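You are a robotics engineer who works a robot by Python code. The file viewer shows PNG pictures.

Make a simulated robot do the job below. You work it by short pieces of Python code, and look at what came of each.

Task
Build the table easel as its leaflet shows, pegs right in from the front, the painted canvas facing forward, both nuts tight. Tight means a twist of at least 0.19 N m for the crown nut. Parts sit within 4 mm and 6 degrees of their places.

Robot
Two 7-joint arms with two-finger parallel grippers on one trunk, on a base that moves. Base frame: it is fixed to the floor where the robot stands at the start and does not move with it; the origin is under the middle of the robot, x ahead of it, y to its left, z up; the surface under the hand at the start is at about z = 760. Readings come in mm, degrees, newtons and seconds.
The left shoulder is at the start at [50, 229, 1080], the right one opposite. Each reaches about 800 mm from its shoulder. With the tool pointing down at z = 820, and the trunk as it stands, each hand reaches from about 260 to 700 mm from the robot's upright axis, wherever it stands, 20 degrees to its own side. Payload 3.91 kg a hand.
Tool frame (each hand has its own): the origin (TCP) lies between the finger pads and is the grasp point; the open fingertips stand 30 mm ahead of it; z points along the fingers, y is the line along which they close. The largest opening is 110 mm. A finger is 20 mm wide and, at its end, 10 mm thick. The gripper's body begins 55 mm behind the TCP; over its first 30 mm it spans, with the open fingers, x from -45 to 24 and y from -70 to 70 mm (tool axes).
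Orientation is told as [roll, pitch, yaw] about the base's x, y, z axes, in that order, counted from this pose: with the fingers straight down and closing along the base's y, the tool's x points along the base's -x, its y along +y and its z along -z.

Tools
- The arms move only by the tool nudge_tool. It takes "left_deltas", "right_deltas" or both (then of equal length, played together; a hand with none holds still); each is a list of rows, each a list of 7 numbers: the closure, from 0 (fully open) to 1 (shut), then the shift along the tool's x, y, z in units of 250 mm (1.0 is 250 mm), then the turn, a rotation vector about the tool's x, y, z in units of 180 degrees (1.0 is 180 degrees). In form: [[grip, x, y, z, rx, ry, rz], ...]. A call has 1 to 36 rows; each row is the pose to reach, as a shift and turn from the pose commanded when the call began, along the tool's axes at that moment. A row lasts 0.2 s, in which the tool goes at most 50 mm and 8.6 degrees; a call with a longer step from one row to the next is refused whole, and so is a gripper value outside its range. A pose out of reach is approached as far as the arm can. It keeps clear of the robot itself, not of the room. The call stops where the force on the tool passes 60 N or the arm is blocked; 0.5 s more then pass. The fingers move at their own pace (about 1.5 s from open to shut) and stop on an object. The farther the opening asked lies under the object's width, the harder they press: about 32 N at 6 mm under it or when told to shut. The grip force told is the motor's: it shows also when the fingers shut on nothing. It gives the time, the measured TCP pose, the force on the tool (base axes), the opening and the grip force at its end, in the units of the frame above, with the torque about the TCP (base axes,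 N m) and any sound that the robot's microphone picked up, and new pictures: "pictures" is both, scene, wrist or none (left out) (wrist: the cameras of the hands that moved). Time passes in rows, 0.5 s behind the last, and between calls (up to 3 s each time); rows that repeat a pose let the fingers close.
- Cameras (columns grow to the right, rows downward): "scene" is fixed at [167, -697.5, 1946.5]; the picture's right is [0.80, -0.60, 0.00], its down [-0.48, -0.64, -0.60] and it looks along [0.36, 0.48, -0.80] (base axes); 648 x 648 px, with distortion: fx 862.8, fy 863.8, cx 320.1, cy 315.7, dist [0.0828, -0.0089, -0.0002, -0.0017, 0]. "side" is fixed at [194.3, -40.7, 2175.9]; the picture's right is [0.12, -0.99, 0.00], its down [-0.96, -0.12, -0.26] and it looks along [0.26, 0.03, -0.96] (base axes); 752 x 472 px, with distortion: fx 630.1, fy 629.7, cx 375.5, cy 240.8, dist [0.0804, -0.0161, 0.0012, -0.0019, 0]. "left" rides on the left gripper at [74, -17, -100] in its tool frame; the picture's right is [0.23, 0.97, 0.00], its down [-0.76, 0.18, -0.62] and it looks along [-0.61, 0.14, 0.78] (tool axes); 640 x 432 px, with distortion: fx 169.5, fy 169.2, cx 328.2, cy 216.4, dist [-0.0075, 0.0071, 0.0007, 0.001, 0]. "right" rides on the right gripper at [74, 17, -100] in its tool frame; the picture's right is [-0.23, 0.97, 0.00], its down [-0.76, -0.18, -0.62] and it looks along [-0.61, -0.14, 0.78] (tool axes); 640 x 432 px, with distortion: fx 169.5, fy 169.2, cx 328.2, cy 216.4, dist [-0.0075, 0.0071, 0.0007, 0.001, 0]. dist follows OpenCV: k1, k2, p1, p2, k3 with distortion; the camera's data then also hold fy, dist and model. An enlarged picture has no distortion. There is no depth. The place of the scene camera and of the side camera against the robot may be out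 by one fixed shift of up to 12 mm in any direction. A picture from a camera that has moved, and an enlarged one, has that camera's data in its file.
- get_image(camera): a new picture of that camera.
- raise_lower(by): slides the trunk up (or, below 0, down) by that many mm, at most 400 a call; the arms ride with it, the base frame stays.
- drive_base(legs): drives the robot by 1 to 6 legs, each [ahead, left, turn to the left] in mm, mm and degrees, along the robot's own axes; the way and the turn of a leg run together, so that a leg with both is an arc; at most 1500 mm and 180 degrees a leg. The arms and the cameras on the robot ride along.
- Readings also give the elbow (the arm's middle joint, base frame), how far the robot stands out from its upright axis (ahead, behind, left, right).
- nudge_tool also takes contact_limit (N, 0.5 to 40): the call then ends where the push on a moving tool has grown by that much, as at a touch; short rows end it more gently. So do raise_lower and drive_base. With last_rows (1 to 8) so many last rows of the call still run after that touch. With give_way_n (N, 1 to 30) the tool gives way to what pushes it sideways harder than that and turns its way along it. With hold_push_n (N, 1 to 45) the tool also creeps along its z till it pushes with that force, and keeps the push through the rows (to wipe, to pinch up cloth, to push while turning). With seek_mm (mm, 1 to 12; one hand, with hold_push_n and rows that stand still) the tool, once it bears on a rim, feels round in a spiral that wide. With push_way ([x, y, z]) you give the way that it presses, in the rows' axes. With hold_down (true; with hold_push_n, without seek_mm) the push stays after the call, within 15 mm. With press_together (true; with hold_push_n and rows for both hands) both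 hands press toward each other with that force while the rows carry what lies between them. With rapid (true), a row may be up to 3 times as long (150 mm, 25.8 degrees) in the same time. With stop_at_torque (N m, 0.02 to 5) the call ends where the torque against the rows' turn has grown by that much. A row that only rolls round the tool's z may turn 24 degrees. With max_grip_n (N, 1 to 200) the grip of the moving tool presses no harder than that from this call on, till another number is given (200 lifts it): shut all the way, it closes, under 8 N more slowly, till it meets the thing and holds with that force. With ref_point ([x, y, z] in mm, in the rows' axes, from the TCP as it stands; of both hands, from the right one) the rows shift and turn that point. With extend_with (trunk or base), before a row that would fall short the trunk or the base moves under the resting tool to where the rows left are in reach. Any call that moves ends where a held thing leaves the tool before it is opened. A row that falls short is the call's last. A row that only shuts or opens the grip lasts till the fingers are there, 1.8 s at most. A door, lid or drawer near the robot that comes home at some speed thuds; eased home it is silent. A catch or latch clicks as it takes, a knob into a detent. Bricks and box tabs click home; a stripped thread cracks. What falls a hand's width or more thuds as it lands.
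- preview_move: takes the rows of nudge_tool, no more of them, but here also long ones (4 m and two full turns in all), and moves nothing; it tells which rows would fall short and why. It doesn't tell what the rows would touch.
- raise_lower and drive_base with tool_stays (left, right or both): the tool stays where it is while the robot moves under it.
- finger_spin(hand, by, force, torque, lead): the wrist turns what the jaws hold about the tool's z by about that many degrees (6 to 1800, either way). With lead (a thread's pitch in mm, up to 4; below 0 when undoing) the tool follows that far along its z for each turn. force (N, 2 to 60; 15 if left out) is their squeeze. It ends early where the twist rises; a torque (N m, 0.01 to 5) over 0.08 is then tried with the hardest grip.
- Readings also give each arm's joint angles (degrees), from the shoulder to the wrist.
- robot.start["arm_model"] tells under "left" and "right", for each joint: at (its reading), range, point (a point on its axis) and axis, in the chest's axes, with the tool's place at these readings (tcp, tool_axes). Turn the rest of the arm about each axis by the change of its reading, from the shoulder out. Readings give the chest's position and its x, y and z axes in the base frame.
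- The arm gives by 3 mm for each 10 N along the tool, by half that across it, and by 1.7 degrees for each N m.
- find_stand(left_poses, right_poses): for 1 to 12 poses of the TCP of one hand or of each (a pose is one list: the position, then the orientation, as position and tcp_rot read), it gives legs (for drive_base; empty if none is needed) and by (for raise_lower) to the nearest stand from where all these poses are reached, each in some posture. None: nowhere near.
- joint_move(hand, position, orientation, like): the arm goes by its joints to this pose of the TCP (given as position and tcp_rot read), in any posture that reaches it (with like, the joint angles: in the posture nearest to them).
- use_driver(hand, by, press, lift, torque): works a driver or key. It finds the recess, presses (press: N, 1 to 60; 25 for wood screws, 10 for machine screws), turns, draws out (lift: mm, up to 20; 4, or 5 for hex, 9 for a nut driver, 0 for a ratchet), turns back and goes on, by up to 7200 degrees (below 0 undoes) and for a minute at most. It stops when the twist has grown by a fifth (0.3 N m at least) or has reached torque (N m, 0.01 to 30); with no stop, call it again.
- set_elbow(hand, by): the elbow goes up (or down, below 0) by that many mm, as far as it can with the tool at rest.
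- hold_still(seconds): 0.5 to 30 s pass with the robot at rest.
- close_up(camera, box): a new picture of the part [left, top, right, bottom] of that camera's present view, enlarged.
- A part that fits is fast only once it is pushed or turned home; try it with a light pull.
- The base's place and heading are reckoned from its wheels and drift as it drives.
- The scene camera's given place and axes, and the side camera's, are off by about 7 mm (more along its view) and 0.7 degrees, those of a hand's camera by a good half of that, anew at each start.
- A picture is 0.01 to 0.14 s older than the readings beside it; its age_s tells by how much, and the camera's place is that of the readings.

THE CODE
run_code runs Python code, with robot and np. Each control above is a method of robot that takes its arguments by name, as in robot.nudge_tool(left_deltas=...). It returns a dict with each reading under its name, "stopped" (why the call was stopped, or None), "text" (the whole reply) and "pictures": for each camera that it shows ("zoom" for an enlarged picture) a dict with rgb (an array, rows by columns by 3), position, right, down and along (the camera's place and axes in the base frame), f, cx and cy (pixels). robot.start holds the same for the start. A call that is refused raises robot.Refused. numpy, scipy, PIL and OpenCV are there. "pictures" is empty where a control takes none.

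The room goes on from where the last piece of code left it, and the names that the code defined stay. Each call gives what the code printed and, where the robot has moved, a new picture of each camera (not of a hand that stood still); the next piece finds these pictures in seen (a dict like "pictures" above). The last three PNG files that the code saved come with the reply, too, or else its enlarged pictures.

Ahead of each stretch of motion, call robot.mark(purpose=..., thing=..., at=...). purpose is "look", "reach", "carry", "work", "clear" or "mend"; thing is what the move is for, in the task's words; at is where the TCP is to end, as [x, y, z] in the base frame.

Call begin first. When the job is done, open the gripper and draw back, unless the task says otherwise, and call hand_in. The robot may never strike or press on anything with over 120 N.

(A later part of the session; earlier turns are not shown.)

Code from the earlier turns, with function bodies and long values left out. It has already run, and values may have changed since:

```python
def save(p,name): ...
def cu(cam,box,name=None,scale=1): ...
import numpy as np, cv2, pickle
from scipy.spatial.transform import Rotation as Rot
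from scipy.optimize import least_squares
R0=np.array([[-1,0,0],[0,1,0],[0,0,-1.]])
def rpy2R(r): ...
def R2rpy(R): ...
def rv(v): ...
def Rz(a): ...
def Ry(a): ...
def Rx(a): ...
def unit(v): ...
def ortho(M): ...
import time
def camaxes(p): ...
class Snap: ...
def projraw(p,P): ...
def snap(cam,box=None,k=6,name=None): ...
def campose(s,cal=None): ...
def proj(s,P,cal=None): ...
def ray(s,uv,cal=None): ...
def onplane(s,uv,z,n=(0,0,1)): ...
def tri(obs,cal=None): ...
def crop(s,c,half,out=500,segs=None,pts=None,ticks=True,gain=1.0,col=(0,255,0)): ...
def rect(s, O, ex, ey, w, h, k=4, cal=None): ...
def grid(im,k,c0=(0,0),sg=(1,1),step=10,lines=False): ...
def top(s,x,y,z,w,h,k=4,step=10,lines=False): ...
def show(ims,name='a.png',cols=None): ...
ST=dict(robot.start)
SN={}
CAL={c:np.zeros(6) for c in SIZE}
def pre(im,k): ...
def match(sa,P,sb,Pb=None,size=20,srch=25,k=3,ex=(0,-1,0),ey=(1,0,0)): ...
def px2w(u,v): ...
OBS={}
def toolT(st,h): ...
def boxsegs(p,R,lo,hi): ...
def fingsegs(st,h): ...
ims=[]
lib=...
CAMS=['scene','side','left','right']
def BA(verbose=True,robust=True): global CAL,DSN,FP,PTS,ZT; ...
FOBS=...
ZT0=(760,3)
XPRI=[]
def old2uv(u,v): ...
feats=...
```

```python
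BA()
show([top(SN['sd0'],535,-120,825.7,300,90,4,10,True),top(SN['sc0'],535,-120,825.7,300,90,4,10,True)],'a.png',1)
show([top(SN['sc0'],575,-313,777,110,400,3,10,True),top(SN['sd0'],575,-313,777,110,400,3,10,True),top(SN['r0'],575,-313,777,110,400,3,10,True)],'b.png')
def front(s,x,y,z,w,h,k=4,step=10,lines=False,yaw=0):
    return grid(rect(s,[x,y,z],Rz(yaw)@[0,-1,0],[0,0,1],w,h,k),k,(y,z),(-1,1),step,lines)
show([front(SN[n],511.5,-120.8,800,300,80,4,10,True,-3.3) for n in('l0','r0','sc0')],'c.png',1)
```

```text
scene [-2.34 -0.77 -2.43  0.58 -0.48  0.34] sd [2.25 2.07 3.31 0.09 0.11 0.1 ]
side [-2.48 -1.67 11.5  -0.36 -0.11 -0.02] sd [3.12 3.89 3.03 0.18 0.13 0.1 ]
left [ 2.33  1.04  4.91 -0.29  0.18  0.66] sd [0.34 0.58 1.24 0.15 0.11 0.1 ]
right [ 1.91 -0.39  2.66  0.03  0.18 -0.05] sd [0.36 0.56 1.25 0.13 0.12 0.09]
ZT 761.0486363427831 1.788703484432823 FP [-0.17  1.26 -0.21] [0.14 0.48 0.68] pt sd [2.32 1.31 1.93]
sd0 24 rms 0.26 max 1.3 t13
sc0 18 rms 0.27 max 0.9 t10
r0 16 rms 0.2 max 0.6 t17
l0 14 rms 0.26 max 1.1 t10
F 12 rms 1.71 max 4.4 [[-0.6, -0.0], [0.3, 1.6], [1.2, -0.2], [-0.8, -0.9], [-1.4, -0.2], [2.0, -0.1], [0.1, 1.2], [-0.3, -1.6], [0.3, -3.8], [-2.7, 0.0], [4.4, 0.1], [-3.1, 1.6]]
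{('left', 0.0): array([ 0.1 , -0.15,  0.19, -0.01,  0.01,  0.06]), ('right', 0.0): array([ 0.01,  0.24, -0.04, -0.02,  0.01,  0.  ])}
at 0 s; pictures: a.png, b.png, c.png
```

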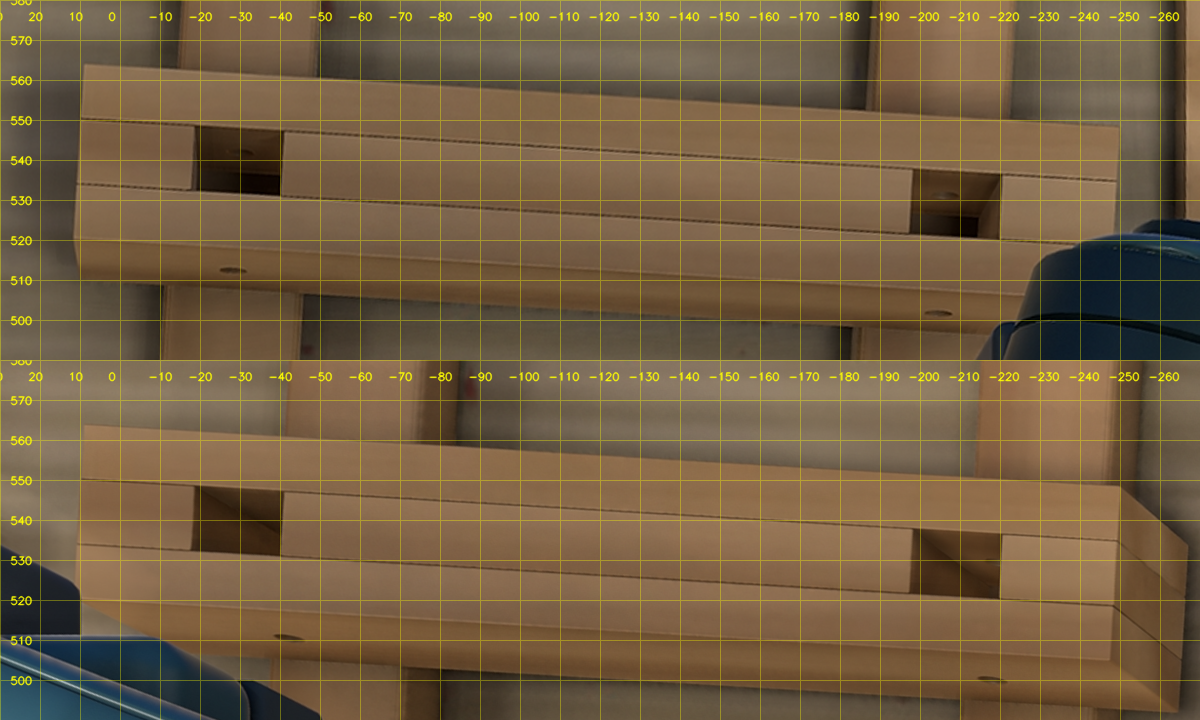

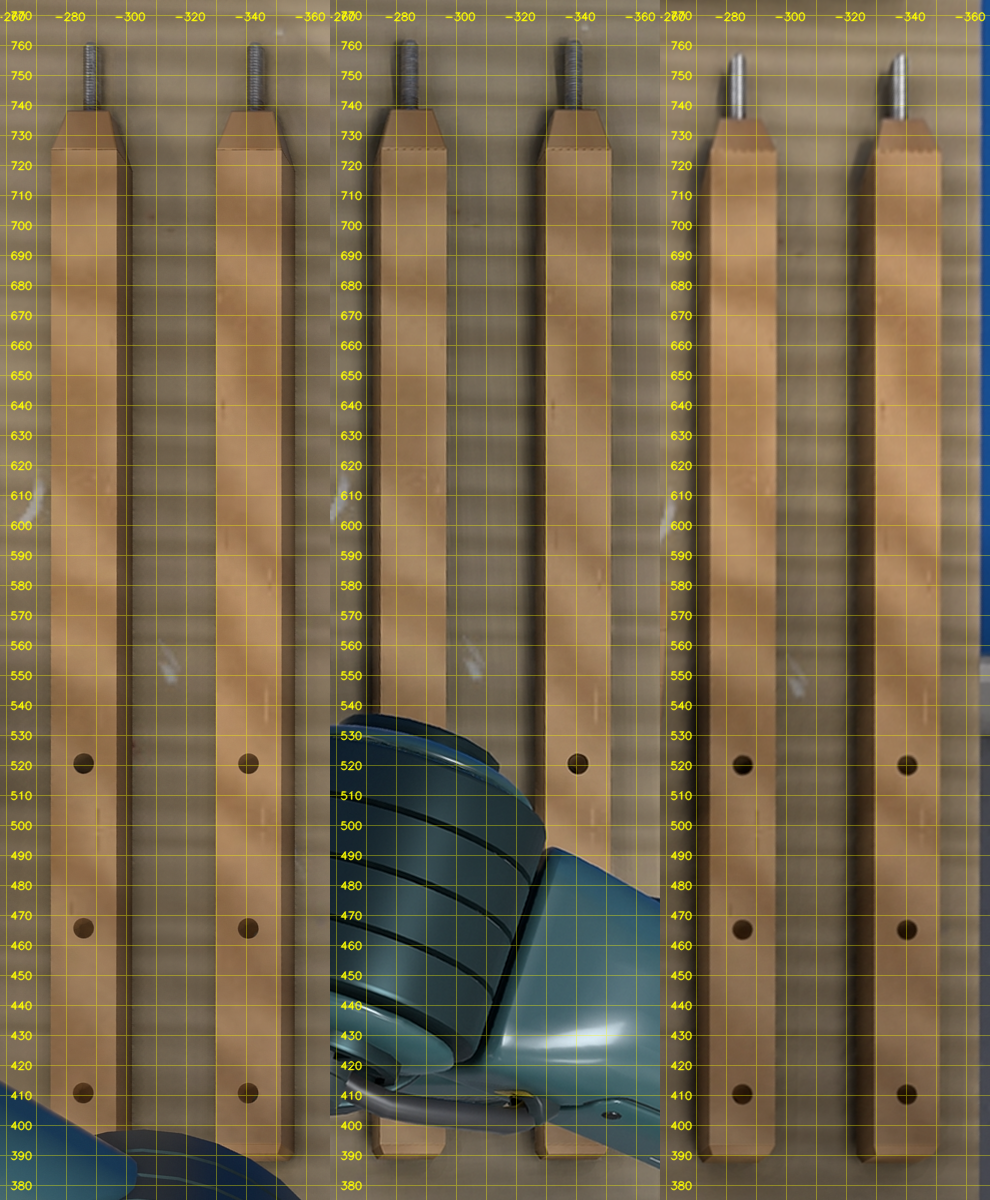

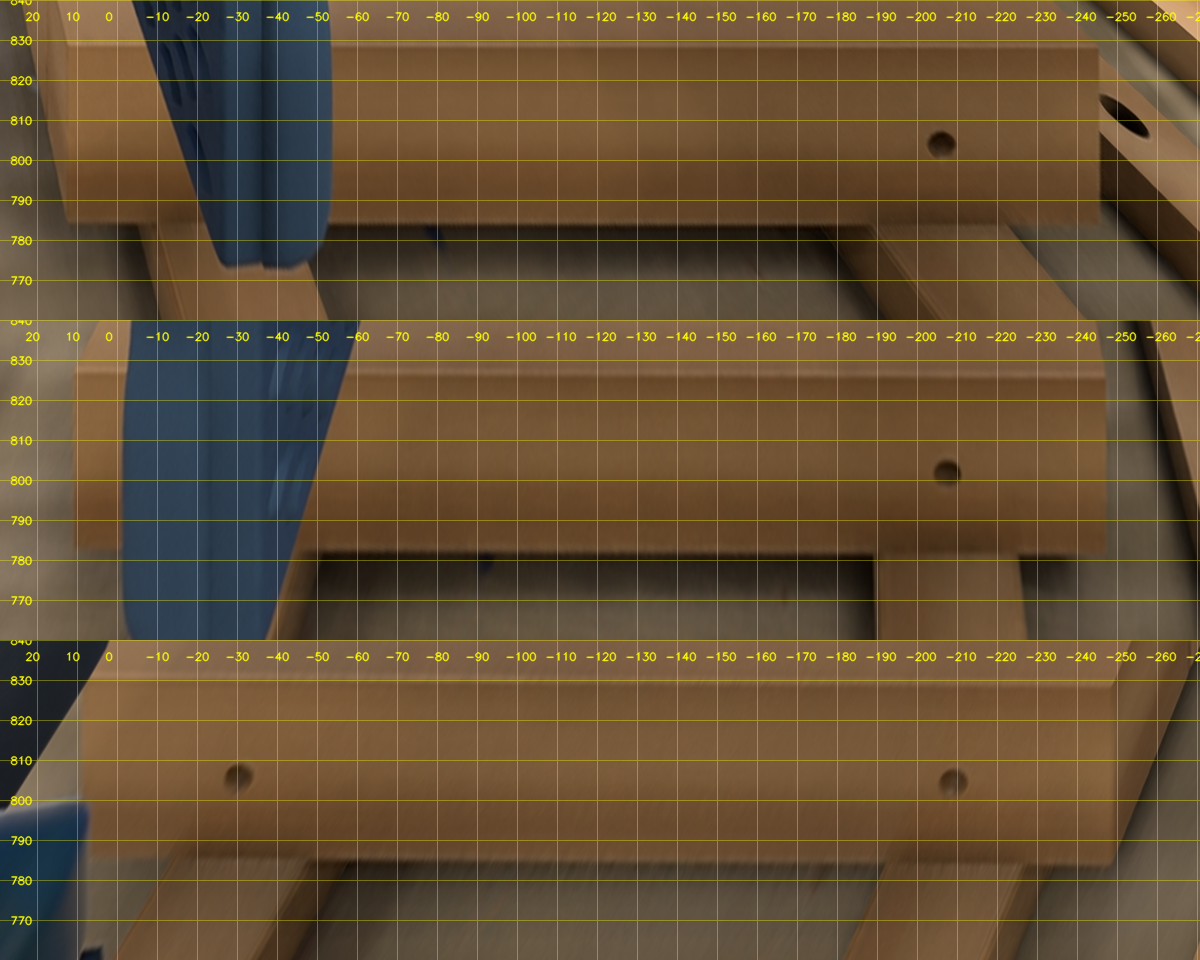

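```python
show([front(SN[n],701.3,-36,805,250,100,4,10,True) for n in('l0','r0','sc0')],'a.png',1)
show([top(SN['sd0'],865,-235,775.7,300,190,3,10,True),top(SN['sc0'],865,-235,775.7,300,190,3,10,True)],'b.png',1)
show([top(SN['sd0'],650,220,783,290,230,3,10,True),top(SN['l0'],470,220,783,290,230,3,10,True)],'c.png',1)
```

```text
at 0 s; pictures: a.png, b.png, c.png
```

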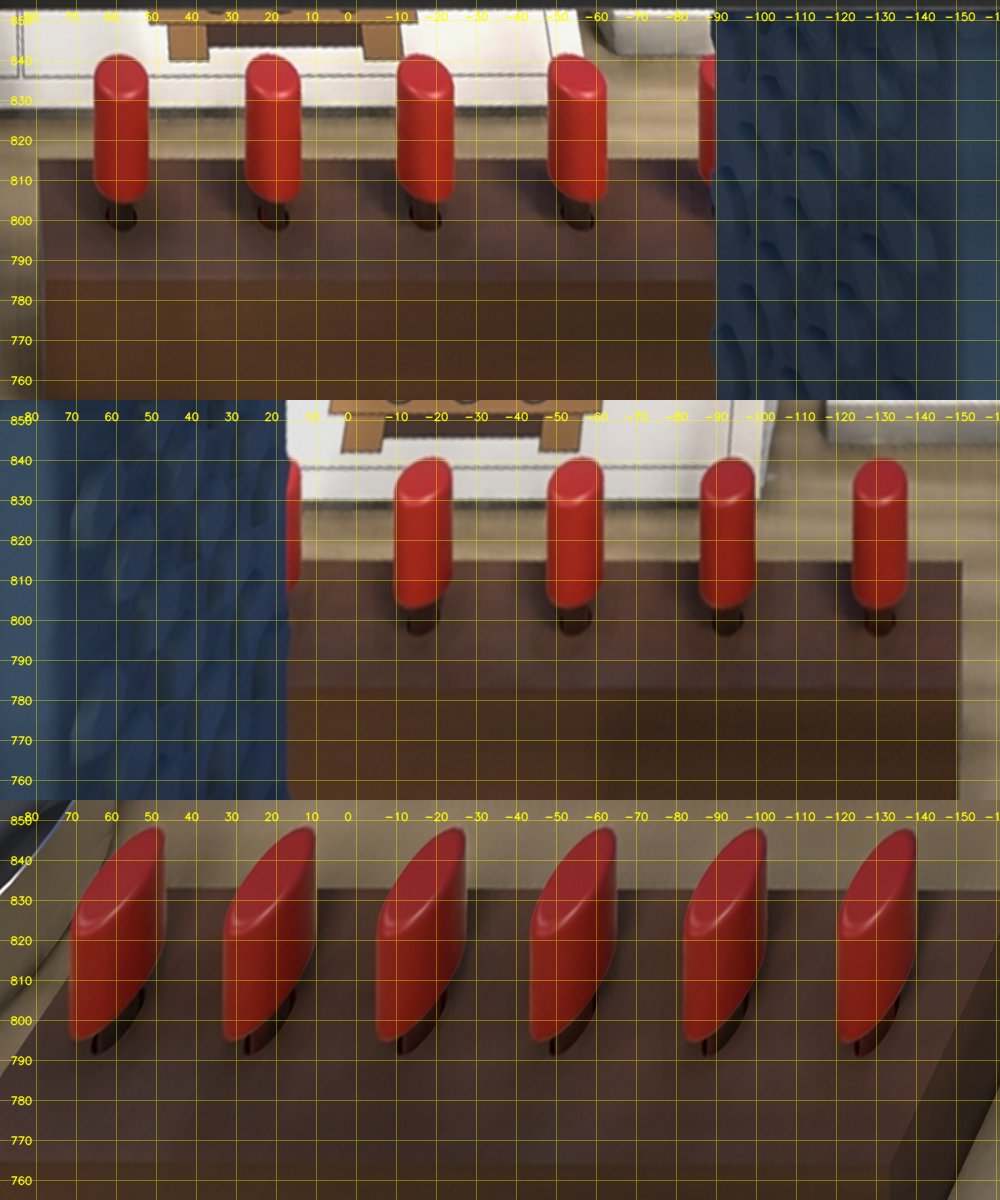

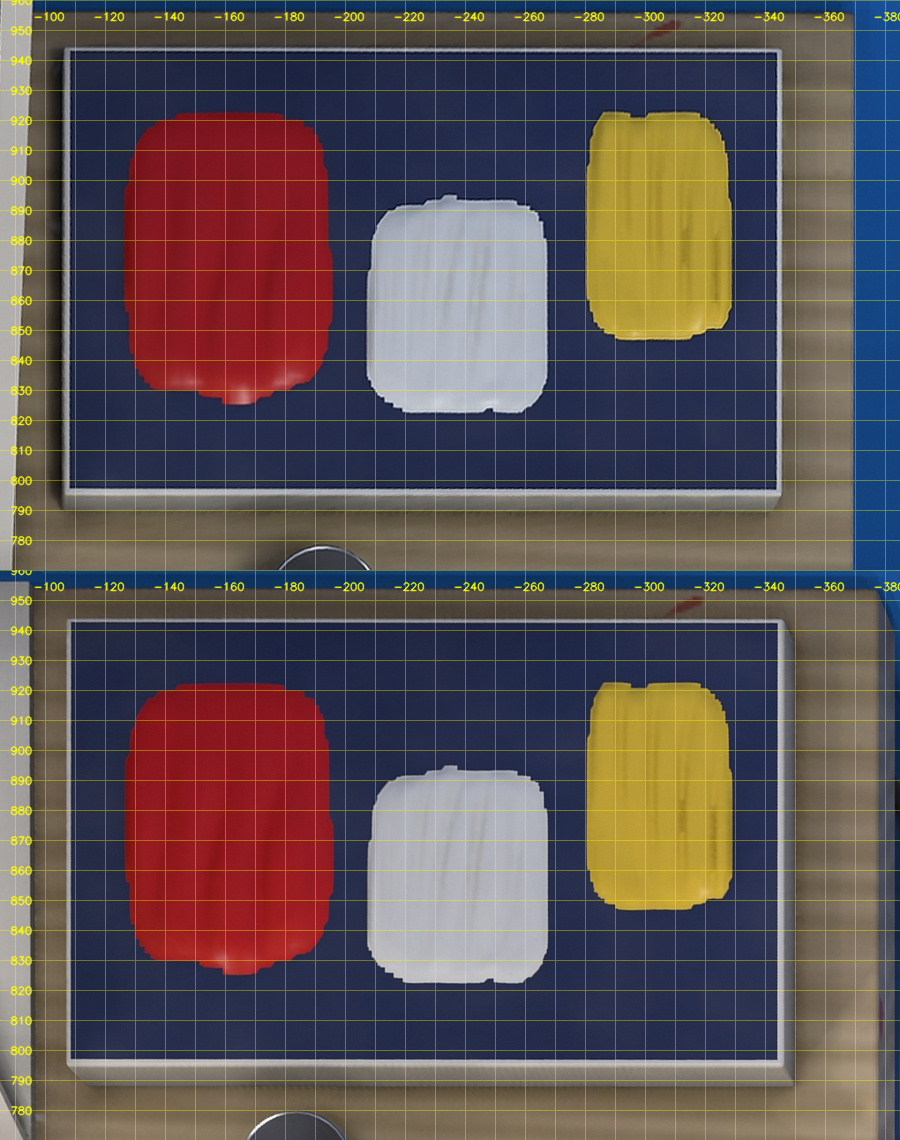

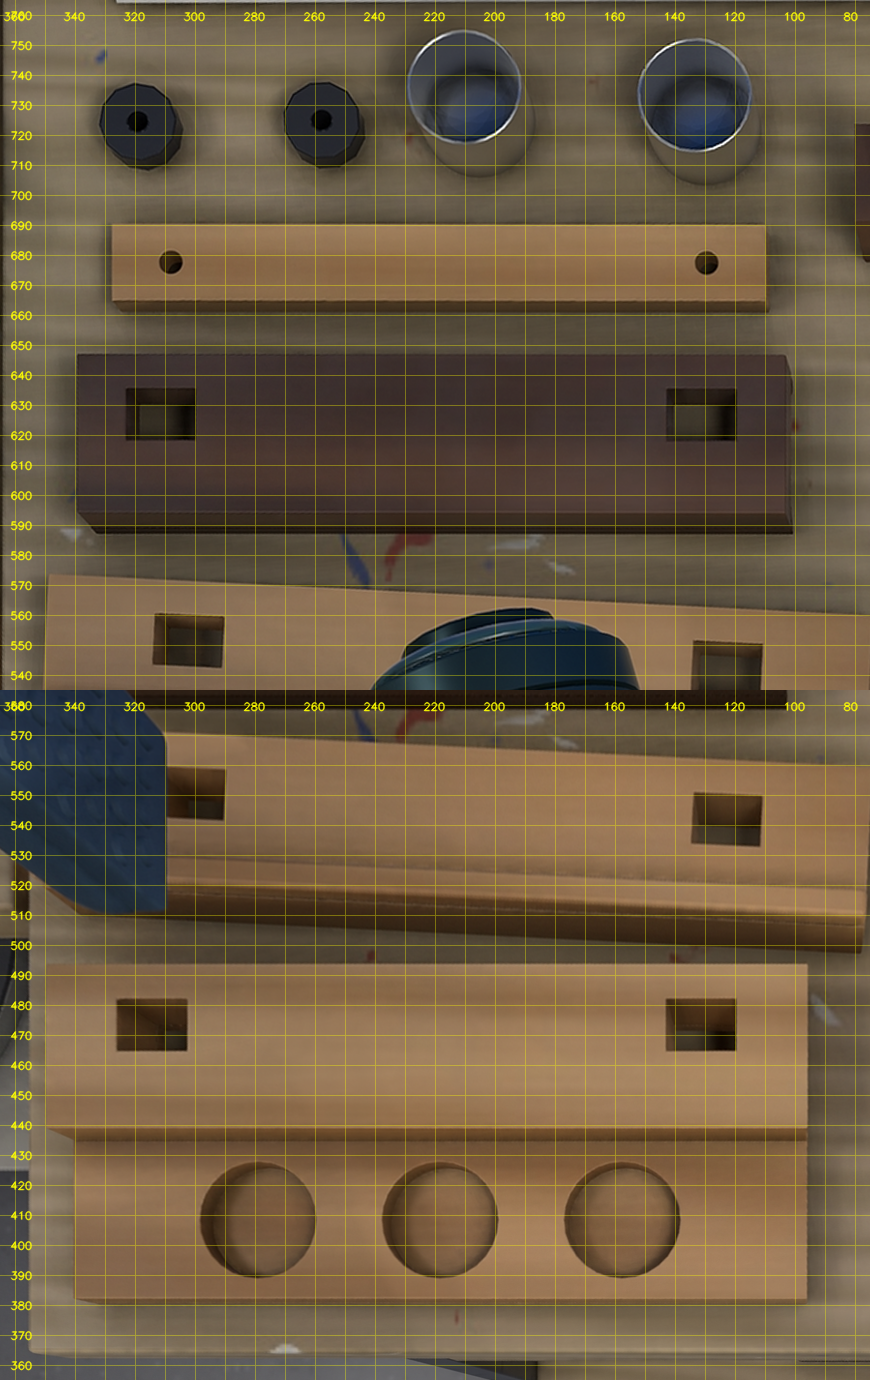

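```python
snap('side',None,2,'sdF'); snap('scene',None,2,'scF'); snap('right',None,3,'rF'); snap('left',None,3,'lF')
show(top(SN['rF'],400,-500,0,1800,1600,0.55,100,True),'a.png')
show([crop(SN['sdF'],(720,800),260,700,gain=1.5),crop(SN['scF'],(150,1050),260,700,gain=1.5)],'b.png')
show([crop(SN['sdF'],(700,160),300,700),crop(SN['scF'],(800,400),330,700)],'c.png')
```

```text
at 0 s; pictures: a.png, b.png, c.png
```

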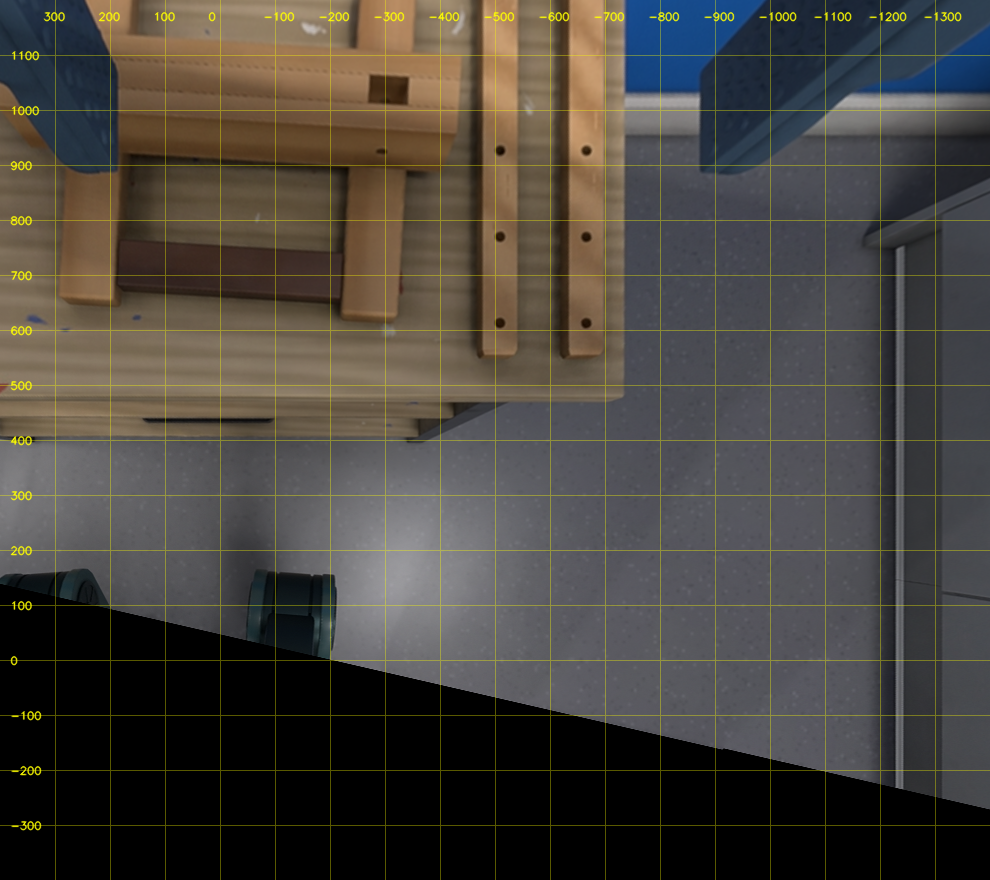

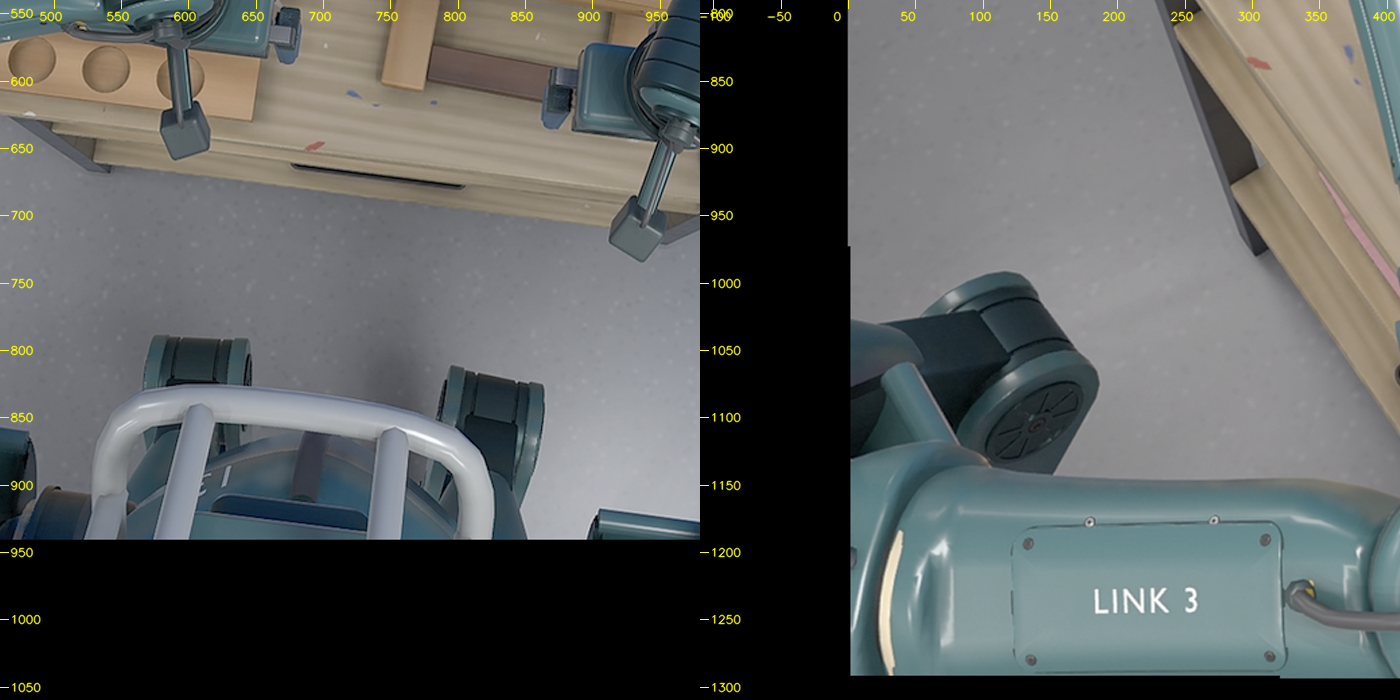

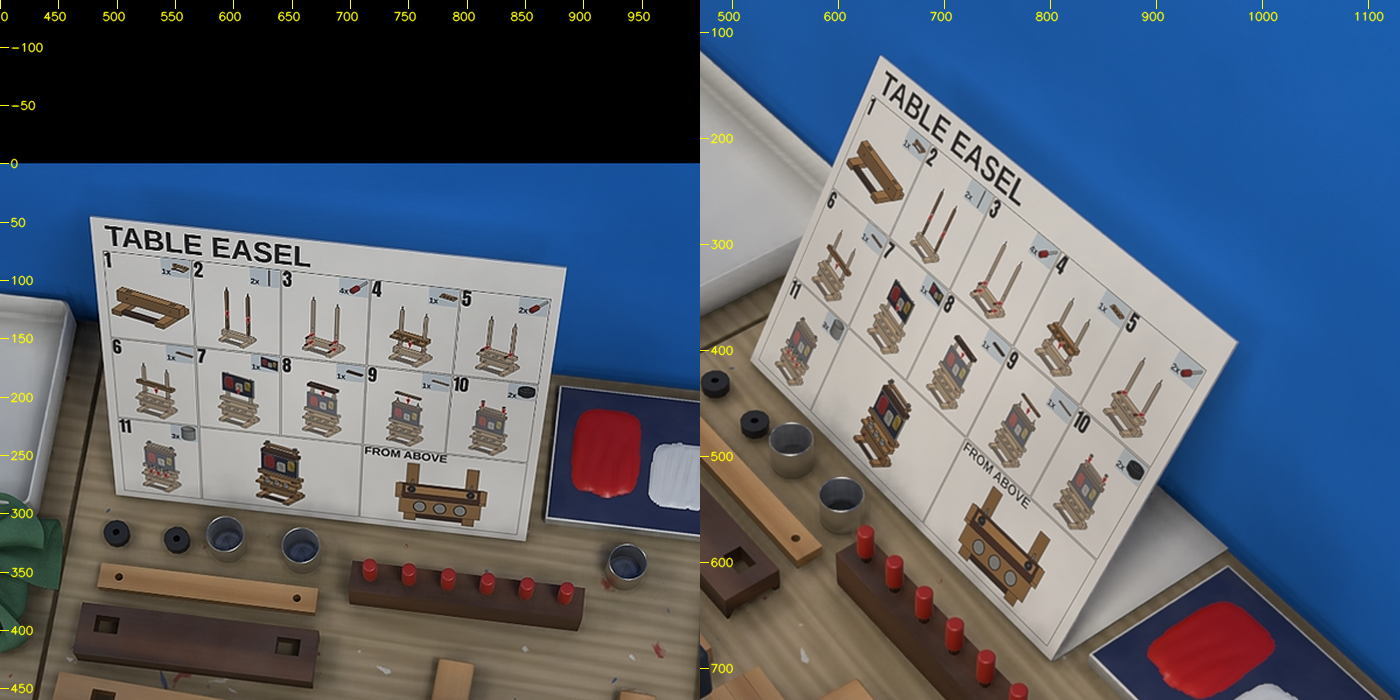

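```python
def c2uv(c,half,out,X,Y): return (c[0]-half+X*2*half/out,c[1]-half+Y*2*half/out)
for nm,a,b in (('topL',(90,216),(180,56)),('topR',(567,268),(538,342)),('botR',(525,541),(352,660)),('botL',(116,494),(51,358))):
    print(nm,tri([(SN['sdF'],c2uv((700,160),300,700,*a)),(SN['scF'],c2uv((800,400),330,700,*b))]))
print('table corners',onplane(SN['sd0'],old2uv(1140,870),761),onplane(SN['sd0'],old2uv(16,865),761))
print('hand cam box',[onplane(SN['sd0'],old2uv(u,v),z) for u,v,z in((317,845,1170),(362,824,1170),(381,862,1170),(336,884,1170))])
lib=r'''
AM=robot.start['arm_model']
def fk(h,q,links=False):
    m=AM[h]; R=np.eye(3); t=np.zeros(3); pts=[]; axs=[]
    for i in range(7):
        a=np.array(m['axis'][i]); a=a/np.linalg.norm(a); p=np.array(m['point'][i])
        pts.append(R@p+t); axs.append(R@a)
        Ri=Rot.from_rotvec(a*np.radians(q[i]-m['at'][i])).as_matrix()
        t=t+R@(p-Ri@p); R=R@Ri
    p=R@np.array(m['tcp'])+t; Rt=R@ortho(np.array(m['tool_axes']).T)
    return (p,Rt,np.array(pts),np.array(axs)) if links else (p,Rt)
def ik(h,p,R,q0,chest=(0,0,1080,0),it=60,center=0.0):
    Rc=Rz(chest[3]); p=Rc.T@(np.array(p,float)-np.array(chest[:3])); R=Rc.T@R
    lo,hi=np.array(AM[h]['range']).T; q=np.array(q0,float)
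    for k in range(it):
        pp,RR,P,A=fk(h,q,True); e=np.r_[(p-pp)/300,Rot.from_matrix(R@RR.T).as_rotvec()]
        if np.linalg.norm(e)<2e-4 and (center==0 or k>10): break
        J=np.array([np.r_[np.cross(A[i],pp-P[i])/300,A[i]] for i in range(7)]).T
        w=np.clip(np.minimum(q-lo,hi-q)/25,0.08,1)
        Jw=J*w; Ji=(Jw.T@np.linalg.inv(Jw@Jw.T+1e-4*np.eye(6)))*w[:,None]
        dq=Ji@e
        if center:
            u=(q-(lo+hi)/2)/((hi-lo)/2); dq+=(np.eye(7)-Ji@J)@(-center*u**5)
        dq=np.degrees(dq); dq*=min(1,15/max(1e-9,np.abs(dq).max())); q=np.clip(q+dq,lo,hi)
    pp,RR,P,A=fk(h,q,True); err=np.linalg.norm(p-pp)+np.degrees(np.linalg.norm(Rot.from_matrix(R@RR.T).as_rotvec()))*3
    return q,err,float(np.minimum(q-lo,hi-q).min()),P@Rc.T+np.array(chest[:3])
def tool(t,x):
    t=unit(t); x=np.array(x,float); x=unit(x-t*(x@t)); return np.array([x,np.cross(t,x),t]).T
def pitched(th,yaw=0): return Rz(yaw)@Ry(-th)@R0     # th>0: fingers lean forward, camera below
'''
open('lib4.py','w').write(lib); exec(lib)
qL=np.array(ST['left_joint angles']); qR=np.array(ST['right_joint angles'])
def tryik(h,p,R,chest,lab=''):
    q0=qL if h=='left' else qR
    p0,R0_=fk(h,q0); p0=Rz(chest[3])@p0+np.array(chest[:3]); R0_=Rz(chest[3])@R0_; w=Rot.from_matrix(R@R0_.T).as_rotvec(); q=q0
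    for a in np.linspace(0.2,1,5): q,e,m,P=ik(h,p0+(np.array(p)-p0)*a,Rot.from_rotvec(w*a).as_matrix()@R0_,q,chest,30,0.1)
    print(f'{lab:14s}{h[0]} err {e:5.1f} margin {m:4.0f} q {q.round(0)} elbow {P[3].round(0)} wrist {P[5].round(0)}')
    return q
print(pitched(90))
```

```text
topL (array([ 921.17,  330.81, 1025.77]), [0.7845156446138223, 0.7845156446136275])
topR (array([ 922.58,  -89.43, 1025.93]), [0.1987010871668578, 0.19870108716712476])
botR (array([772.85, -88.97, 765.94]), [0.5237977192282154, 0.5237977192285153])
botL (array([771.01, 329.97, 769.13]), [0.5387650492396255, 0.538765049239623])
table corners [ 363.87 -372.34  761.  ] [366.64 370.28 761.  ]
hand cam box [array([ 327.16,  110.46, 1170.  ]), array([ 337.  ,   89.39, 1170.  ]), array([ 319.22,   80.49, 1170.  ]), array([ 308.91,  101.57, 1170.  ])]
[[-0.  0.  1.]
 [ 0.  1.  0.]
 [-1.  0. -0.]]
at 0 s; pictures: none, as the robot has not moved
```

```python
YAW=-3.3; BC=np.array([534.4,-119.5,0]); RB=Rz(YAW)
def B(x,y,z): return BC+RB@np.array([x,y,z])
G=50
def pegpick(y,psi): R=pitched(-G,psi+180); return np.array([701.3,y,824])-R[:,2]*20,R
def pegins(y,z,x): R=pitched(90-G,YAW); return B(x-15,y,z)-R[:,2]*20,R
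for ch in [(0,0,1080,0),(80,-40,1080,0)]:
    print(ch)
    tryik('right',[569,-286,793],pitched(0),ch,'postpick')
    for y in (90,-90):
        for z in (1030,960): tryik('right',B(-24,y,z),pitched(90,YAW),ch,f'post {y} {z}')
    for y in (-131,-93,-55): tryik('right',*pegpick(y,65),ch,f'pegpick {y}')
    for y in (59,-17,-93): tryik('left',*pegpick(y,-60),ch,f'pegpick {y}')
    for h,y in (('right',-90),('left',90),('left',-90)):
        tryik(h,*pegins(y,801.5,-70),ch,f'pegin {y} lo'); tryik(h,*pegins(y,911.5,-60),ch,f'pegin {y} hi')
    for yaw in (90,-90):
        tryik('left',[465,222,795],pitched(0,yaw),ch,f'tray pick{yaw}'); tryik('left',B(0,0,1190),pitched(0,yaw),ch,f'tray hi'); tryik('left',B(0,0,895),pitched(0,yaw),ch,f'tray lo'); tryik('left',[681,221,793],pitched(0,yaw),ch,f'crown pick')
    tryik('left',[727,320,795],pitched(0),ch,'nut pick'); tryik('left',B(0,-90,1180),pitched(0),ch,'nut R'); tryik('left',B(0,90,1180),pitched(0),ch,'nut L')
```

```text
(0, 0, 1080, 0)
postpick      r err   0.0 margin   20 q [  85.   39. -100.   67.  -89.   76. -152.] elbow [ 303. -407. 1053.] wrist [ 569. -286.  983.]
post 90 1030  r err   0.0 margin   12 q [ 127.   -0. -134.  117. -152.   92.  -39.] elbow [ 305. -213. 1257.] wrist [ 326.  -17. 1030.]
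post 90 960   r err   0.1 margin    7 q [ 117.   -5. -140.  114. -157.   96.  -33.] elbow [ 331. -189. 1207.] wrist [326. -17. 960.]
post -90 1030 r err  83.3 margin    0 q [ 131.   37. -147.  136. -164.   85.  -47.] elbow [ 252. -406. 1236.] wrist [ 310. -188. 1037.]
post -90 960  r err  61.5 margin    0 q [ 123.   25. -147.  132. -164.   93.  -33.] elbow [ 300. -350. 1220.] wrist [ 311. -155.  991.]
pegpick -131  r err   0.0 margin   30 q [ 76.  20. -80.  32. -54.  57. -72.] elbow [ 340. -316. 1009.] wrist [ 633. -277.  959.]
pegpick -93   r err   0.0 margin   31 q [ 76.  17. -80.  33. -56.  54. -68.] elbow [ 343. -301. 1008.] wrist [ 633. -239.  959.]
pegpick -55   r err   0.0 margin   31 q [ 76.  13. -80.  33. -58.  51. -65.] elbow [ 348. -281. 1007.] wrist [ 633. -201.  959.]
pegpick 59    l err   0.0 margin   40 q [ 75.  17. -81.  42. -64.  45. -55.] elbow [ 342.  302. 1004.] wrist [621. 198. 959.]
pegpick -17   l err   0.0 margin   30 q [ 75.   7. -81.  35. -68.  43. -50.] elbow [ 351.  246. 1005.] wrist [621. 122. 959.]
pegpick -93   l err   0.5 margin    9 q [ 77. -12. -79.  11. -65.  44. -57.] elbow [ 342.  146. 1016.] wrist [620.  46. 959.]
pegin -90 lo  r err   0.0 margin   12 q [  84.   56. -110.  132. -152.   73.  -85.] elbow [ 239. -474. 1053.] wrist [ 310. -197.  962.]
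pegin -90 hi  r err   0.0 margin    9 q [ 100.   58. -103.  135. -129.   78.  -94.] elbow [ 229. -482. 1108.] wrist [ 320. -197. 1072.]
pegin 90 lo   l err   0.0 margin   28 q [  93.    8. -116.  110. -136.   77.  -67.] elbow [ 360.  252. 1090.] wrist [320. -17. 962.]
pegin 90 hi   l err   0.0 margin   32 q [ 108.   10. -108.  112. -119.   77.  -74.] elbow [ 345.  266. 1171.] wrist [ 330.  -18. 1072.]
pegin -90 lo  l err   0.3 margin    3 q [  69.  -20.  -93.   74. -150.   90.  -88.] elbow [314. 104. 976.] wrist [ 310. -196.  962.]
pegin -90 hi  l err   0.3 margin    3 q [  89.  -20.  -91.   76. -131.   92.  -87.] elbow [ 334.  103. 1075.] wrist [ 320. -197. 1072.]
tray pick90   l err   0.0 margin   40 q [  87.   47. -103.   99.  -95.   75.  -37.] elbow [ 276.  442. 1064.] wrist [465. 222. 985.]
tray hi       l err  68.7 margin    3 q [124. -20. -95.  17. -62. 109. -45.] elbow [ 287.  104. 1237.] wrist [ 499.  -61. 1372.]
tray lo       l err   0.4 margin    3 q [ 91. -20. -90.  33. -89.  90. -38.] elbow [ 335.  106. 1083.] wrist [ 534. -119. 1085.]
crown pick    l err  28.8 margin   15 q [ 82.   8. -96.  17. -86.  78. -81.] elbow [ 357.  250. 1034.] wrist [652. 221. 986.]
tray pick-90  l err 189.5 margin    0 q [  97.   52. -115.  102.  -94.   70. -172.] elbow [ 255.  461. 1098.] wrist [455. 260. 998.]
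tray hi       l err 207.2 margin    0 q [ 121.  -23.  -77.   13.  -79.  111. -172.] elbow [ 285.   91. 1229.] wrist [ 498.  -67. 1372.]
tray lo       l err 177.0 margin    0 q [  91.  -12.  -92.   40.  -87.   89. -172.] elbow [ 348.  143. 1086.] wrist [ 548.  -82. 1084.]
crown pick    l err 348.0 margin    0 q [  81.   20.  -86.   29.  -97.   79. -172.] elbow [ 344.  317. 1035.] wrist [642. 292. 996.]
nut pick      l err  93.1 margin    2 q [  81.   16.  -90.   17.  -90.   76. -170.] elbow [ 350.  297. 1035.] wrist [647. 310. 990.]
nut R         l err 134.2 margin    1 q [ 123.  -22.  -90.   18.  -65.  104. -127.] elbow [ 285.   93. 1230.] wrist [ 488.  -87. 1360.]
nut L         l err  15.3 margin    4 q [ 125.  -19. -125.   14.  -37.  111. -147.] elbow [ 291.  113. 1238.] wrist [ 526.  -25. 1366.]
(80, -40, 1080, 0)
postpick      r err   0.0 margin   38 q [  86.   47. -102.   93.  -93.   75. -134.] elbow [ 355. -482. 1061.] wrist [ 569. -286.  983.]
post 90 1030  r err   0.0 margin   12 q [ 132.  -11. -127.  124. -138.  102.  -33.] elbow [ 363. -193. 1271.] wrist [ 326.  -17. 1030.]
post 90 960   r err   0.1 margin    7 q [ 119.  -16. -133.  120. -145.  108.  -29.] elbow [ 394. -170. 1210.] wrist [326. -17. 960.]
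post -90 1030 r err  37.6 margin    0 q [ 136.   19. -147.  144. -164.  102.  -32.] elbow [ 349. -361. 1280.] wrist [ 336. -186. 1036.]
post -90 960  r err  67.5 margin    0 q [ 123.    6. -147.  143. -164.  111.  -18.] elbow [ 397. -291. 1237.] wrist [ 307. -161.  981.]
pegpick -131  r err   0.0 margin   59 q [ 74.  36. -86.  72. -66.  40. -47.] elbow [ 383. -435. 1009.] wrist [ 633. -277.  959.]
pegpick -93   r err   0.0 margin   55 q [ 74.  32. -86.  71. -70.  38. -42.] elbow [ 395. -415. 1007.] wrist [ 633. -239.  959.]
pegpick -55   r err   0.0 margin   50 q [ 75.  27. -87.  70. -74.  37. -37.] elbow [ 406. -392. 1007.] wrist [ 633. -201.  959.]
pegpick 59    l err   0.0 margin   61 q [ 73.  38. -86.  76. -73.  37. -38.] elbow [ 376.  365. 1009.] wrist [621. 198. 959.]
pegpick -17   l err   0.0 margin   52 q [ 75.  29. -88.  74. -82.  34. -25.] elbow [ 402.  322. 1009.] wrist [621. 122. 959.]
pegpick -93   l err   0.0 margin   41 q [ 77.  18. -91.  69. -88.  32. -16.] elbow [ 423.  266. 1010.] wrist [621.  46. 959.]
pegin -90 lo  r err   0.6 margin    0 q [  96.   41. -130.  144. -155.   84.  -59.] elbow [ 375. -459. 1093.] wrist [ 310. -196.  962.]
pegin -90 hi  r err  42.7 margin    0 q [ 106.   49. -108.  144. -128.   88.  -74.] elbow [ 340. -491. 1135.] wrist [ 345. -197. 1074.]
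pegin 90 lo   l err   0.0 margin   16 q [  96.    9. -120.  128. -140.   86.  -53.] elbow [ 438.  223. 1100.] wrist [320. -17. 962.]
pegin 90 hi   l err   0.0 margin   13 q [ 113.   14. -109.  131. -119.   83.  -61.] elbow [ 414.  245. 1192.] wrist [ 330.  -18. 1072.]
pegin -90 lo  l err   0.0 margin    7 q [  73.  -16. -101.   95. -144.   99.  -72.] elbow [409.  85. 992.] wrist [ 310. -197.  962.]
pegin -90 hi  l err   0.0 margin    7 q [  97.  -16.  -95.   98. -122.   96.  -69.] elbow [ 420.   83. 1113.] wrist [ 320. -197. 1072.]
tray pick90   l err   0.0 margin   26 q [  86.   62. -104.  118. -100.   76.  -33.] elbow [ 291.  454. 1063.] wrist [465. 222. 985.]
tray hi       l err   0.1 margin    8 q [ 135.  -15. -113.   38.  -37.  106.  -39.] elbow [ 345.   93. 1283.] wrist [ 534. -119. 1380.]
tray lo       l err   0.0 margin   21 q [ 101.   -2. -104.   75.  -75.   80.  -16.] elbow [ 434.  160. 1134.] wrist [ 534. -120. 1085.]
crown pick    l err   0.0 margin   38 q [  85.   30. -100.   55.  -86.   77.  -65.] elbow [ 407.  326. 1051.] wrist [681. 221. 983.]
tray pick-90  l err 114.8 margin    0 q [ 116.   51. -142.  119.  -91.   55. -172.] elbow [ 321.  422. 1156.] wrist [459. 217. 984.]
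tray hi       l err 117.3 margin    0 q [ 118.  -12.  -70.   42.  -78.  115. -172.] elbow [ 390.  105. 1229.] wrist [ 531. -115. 1377.]
tray lo       l err 129.1 margin    0 q [  81.    4.  -76.   76. -101.  100. -172.] elbow [ 437.  193. 1034.] wrist [ 558.  -78. 1083.]
crown pick    l err 291.4 margin    0 q [  79.   40.  -87.   62.  -98.   81. -172.] elbow [ 375.  374. 1033.] wrist [657. 279. 990.]
nut pick      l err  43.3 margin    0 q [  80.   22.  -84.   18.  -95.   81. -172.] elbow [ 421.  284. 1030.] wrist [716. 322. 986.]
nut R         l err  50.6 margin    0 q [ 127.  -23.  -93.   25.  -57.  109. -123.] elbow [ 351.   50. 1247.] wrist [ 526. -161. 1373.]
nut L         l err   0.0 margin   15 q [ 137.    4. -112.   60.  -42.  100. -128.] elbow [ 348.  192. 1301.] wrist [ 540.  -30. 1370.]
at 0 s; pictures: none, as the robot has not moved
```

```python
lib=r'''
def rod(a,t):
    K=np.array([[0,-a[2],a[1]],[a[2],0,-a[0]],[-a[1],a[0],0]]); return np.eye(3)+np.sin(t)*K+(1-np.cos(t))*K@K
_AM={h:(np.array([unit(a) for a in AM[h]['axis']]),np.array(AM[h]['point']),np.array(AM[h]['at']),np.array(AM[h]['tcp']),ortho(np.array(AM[h]['tool_axes']).T)) for h in AM}
def fk(h,q,links=False):
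    A,P,at,tcp,Rt=_AM[h]; R=np.eye(3); t=np.zeros(3); pts=np.zeros((7,3)); axs=np.zeros((7,3)); d=np.radians(q-at)
    for i in range(7):
        pts[i]=R@P[i]+t; axs[i]=R@A[i]; Ri=rod(A[i],d[i]); t=t+R@(P[i]-Ri@P[i]); R=R@Ri
    return (R@tcp+t,R@Rt,pts,axs) if links else (R@tcp+t,R@Rt)
def logR(R): return cv2.Rodrigues(R)[0].ravel()
def ik(h,p,R,q0,chest=(0,0,1080,0),it=60,center=0.0):
    Rc=Rz(chest[3]); p=Rc.T@(np.array(p,float)-np.array(chest[:3])); R=Rc.T@R
    lo,hi=np.array(AM[h]['range']).T; q=np.array(q0,float)
    for k in range(it):
        pp,RR,P,A=fk(h,q,True); e=np.r_[(p-pp)/300,logR(R@RR.T)]
        if np.linalg.norm(e)<5e-4 and (center==0 or k>8): break
        J=np.vstack([np.cross(A,pp-P).T/300,A.T])
        w=np.clip(np.minimum(q-lo,hi-q)/25,0.08,1)
        Jw=J*w; Ji=(Jw.T@np.linalg.inv(Jw@Jw.T+1e-4*np.eye(6)))*w[:,None]
        dq=Ji@e
        if center:
            g=np.exp(-(q-lo)/15)-np.exp(-(hi-q)/15); dq+=(np.eye(7)-Ji@J)@(center*g)
        dq=np.degrees(dq); dq*=min(1,15/max(1e-9,np.abs(dq).max())); q=np.clip(q+dq,lo,hi)
    pp,RR,P,A=fk(h,q,True); err=np.linalg.norm(p-pp)+np.degrees(np.linalg.norm(logR(R@RR.T)))*3
    return q,err,float(np.minimum(q-lo,hi-q).min()),P@Rc.T+np.array(chest[:3])
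QS=[np.array(q,float) for q in ([85,39,-100,80,-89,76,-100],[60,40,-60,110,-130,70,-100],[95,20,-110,110,-135,77,-60])]
def best(h,p,R,chest,lab=None):
    o=None
    for q0 in QS:
        q,e,m,P=ik(h,p,R,q0,chest,40,0.3); sc=m if e<2 else -e
        if o is None or sc>o[0]: o=(sc,q,P)
        if sc>30: break
    if lab is not None: print(f'{lab:14s}{h[0]} margin {o[0]:4.0f} q {o[1].round(0)} elbow {o[2][3].round(0)} wrist {o[2][5].round(0)}')
    return o[0]
'''
open('lib5.py','w').write(lib); exec(lib)
def phaseA(ch):
    return [best('right',[569,-340,793],pitched(0),ch),best('right',B(-24,90,1030),pitched(90,YAW),ch),best('right',B(-24,90,960),pitched(90,YAW),ch),best('right',B(-24,-90,1030),pitched(90,YAW),ch),best('right',B(-24,-90,960),pitched(90,YAW),ch)]
def phaseB(ch):
    return [best('right',*pegpick(-131,70),ch),best('right',*pegpick(-55,80),ch),best('left',*pegpick(59,-70),ch),best('left',*pegpick(-17,-70),ch),best('right',*pegins(-90,801.5,-80),ch),best('right',*pegins(-90,911.5,-70),ch),best('left',*pegins(90,801.5,-80),ch),best('left',*pegins(90,911.5,-70),ch)]
t0=time.time()
for x in (0,50):
    for y in (0,-60,-120):
        for z in (1080,1000,920):
            ch=(x,y,z,0); print(ch,np.round(phaseA(ch)),np.round(phaseB(ch)))
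print(time.time()-t0)
```

```text
(0, 0, 1080, 0) [ 13.  12. -38. -53. -87.] [ 12. -25.  16.  -9.  11.   7.  27.  30.]
(0, 0, 1000, 0) [ 14.  17.  13. -47. -45.] [ 28. -15.  29.  22.   6.   9.  29.  31.]
(0, 0, 920, 0) [ 14.  21.  18.  10. -43.] [ 28. -14.  30.  22.   6.  16.  29.  30.]
(0, -60, 1080, 0) [ 21.  16.  11. -37. -30.] [ 17. -32.  14.  15.  13.  10.  23.  21.]
(0, -60, 1000, 0) [ 22.  20.  16. -39. -38.] [ 30. -19.  28.  29.   9.  12.  20.  23.]
(0, -60, 920, 0) [ 21.  23.  21.  13. -35.] [ 30. -19.  29.  29.   9.  18.  20.  29.]
(0, -120, 1080, 0) [ 28.  11. -29. -40. -44.] [  8. -42.  -7.  16.  19.  15.  18.  15.]
(0, -120, 1000, 0) [ 29.  15.  11.  12. -40.] [ 26. -29.  20.  29.  14.  17.  13.  17.]
(0, -120, 920, 0) [26. 19. 15. 18. 13.] [ 26. -29.  21.  29.  14.  23.  13.  23.]
(50, 0, 1080, 0) [ 21.  15.   9. -54. -67.] [ 52.  38.  48.  38.   2. -24.  25.  22.]
(50, 0, 1000, 0) [ 21.  18.  16. -48. -50.] [ 57.  44.  50.  41. -37.  -3.  21.  24.]
(50, 0, 920, 0) [ 20.  21.  18.   4. -44.] [ 52.  44.  50.  41. -33.   7.  21.  28.]
(50, -60, 1080, 0) [ 29.  14.  10. -36. -60.] [49. 34. 52. 46.  5.  1. 16. 13.]
(50, -60, 1000, 0) [ 30.  20.  14.   2. -37.] [52. 37. 56. 48. -4.  3. 12. 15.]
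(50, -60, 920, 0) [27. 23. 20.  7.  2.] [52. 37. 53. 48. -3. 10. 12. 21.]
(50, -120, 1080, 0) [ 37.   9. -24.   9. -23.] [42. 24. 49. 52. 10.  7.  9.  6.]
(50, -120, 1000, 0) [31. 13. 10.  8.  8.] [45. 28. 53. 55.  6.  9.  4.  8.]
(50, -120, 920, 0) [27. 18. 14. 12.  8.] [45. 28. 48. 54.  6. 15.  4. 14.]
5.544949531555176
at 0 s; pictures: none, as the robot has not moved
```

```python
def postposes(phi,s):
    Rp=pitched(-phi); Rf=pitched(90-phi,YAW); d=23
    return [(np.array([390.5+s,y,769])-Rp[:,2]*d,Rp) for y in (-286,-340)]+[(B(0,y,z+s)-Rf[:,2]*d,Rf) for y in (90,-90) for z in (840,781.5)]
for phi,s in ((15,190),(25,180),(35,160)):
  for ch in [(0,0,1080,0),(0,0,1000,0),(0,-100,1000,0),(30,-100,1080,0),(30,-100,1000,0),(30,-100,950,0),(60,-100,1000,0)]:
    print(phi,s,ch,np.round([best('right',p,R,ch) for p,R in postposes(phi,s)]),np.round(phaseB(ch)) if phi==15 else '')
```

```text
15 190 (0, 0, 1080, 0) [  3. -27.  20.  16.   4. -49.] [ 12. -25.  16.  -9.  11.   7.  27.  30.]
15 190 (0, 0, 1000, 0) [  6. -15.  27.  22.  13.   8.] [ 28. -15.  29.  22.   6.   9.  29.  31.]
15 190 (0, -100, 1000, 0) [16. 12. 24. 21. 19. 16.] [ 28. -25.  24.  30.  12.  15.  15.  19.]
15 190 (30, -100, 1080, 0) [22. 17. 19. 16. 10.  9.] [ 40. -10.  39.  43.  11.   8.  14.  11.]
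15 190 (30, -100, 1000, 0) [22. 19. 22. 20. 13. 11.] [43. 21. 46. 48.  7. 10. 10. 13.]
15 190 (30, -100, 950, 0) [18. 17. 23. 22. 17. 13.] [43. 23. 47. 49.  6. 14.  9. 17.]
15 190 (60, -100, 1000, 0) [24. 23. 21. 18.  8.  5.] [49. 34. 57. 55.  2.  5.  5.  8.]
25 180 (0, 0, 1080, 0) [-26. -47.  28.  22.  13.   7.] 
25 180 (0, 0, 1000, 0) [-15. -39.  30.  30.  17.  14.] 
25 180 (0, -100, 1000, 0) [ -3. -11.  24.  24.  23.  19.] 
25 180 (30, -100, 1080, 0) [14.  9. 22. 21. 13. 13.] 
25 180 (30, -100, 1000, 0) [14. 12. 24. 23. 17. 14.] 
25 180 (30, -100, 950, 0) [12. 11. 24. 23. 22. 16.] 
25 180 (60, -100, 1000, 0) [17. 16. 23. 21. 12.  8.] 
35 160 (0, 0, 1080, 0) [-55. -77.  33.  29.  17.  17.] 
35 160 (0, 0, 1000, 0) [-35. -53.  32.  33.  22.  18.] 
35 160 (0, -100, 1000, 0) [-18. -23.  24.  24.  27.  23.] 
35 160 (30, -100, 1080, 0) [ 5. -9. 24. 23. 17. 16.] 
35 160 (30, -100, 1000, 0) [ 7. -8. 24. 24. 21. 18.] 
35 160 (30, -100, 950, 0) [-9. -9. 25. 24. 26. 21.] 
35 160 (60, -100, 1000, 0) [13. 12. 24. 23. 16. 12.]
at 0 s; pictures: none, as the robot has not moved
```

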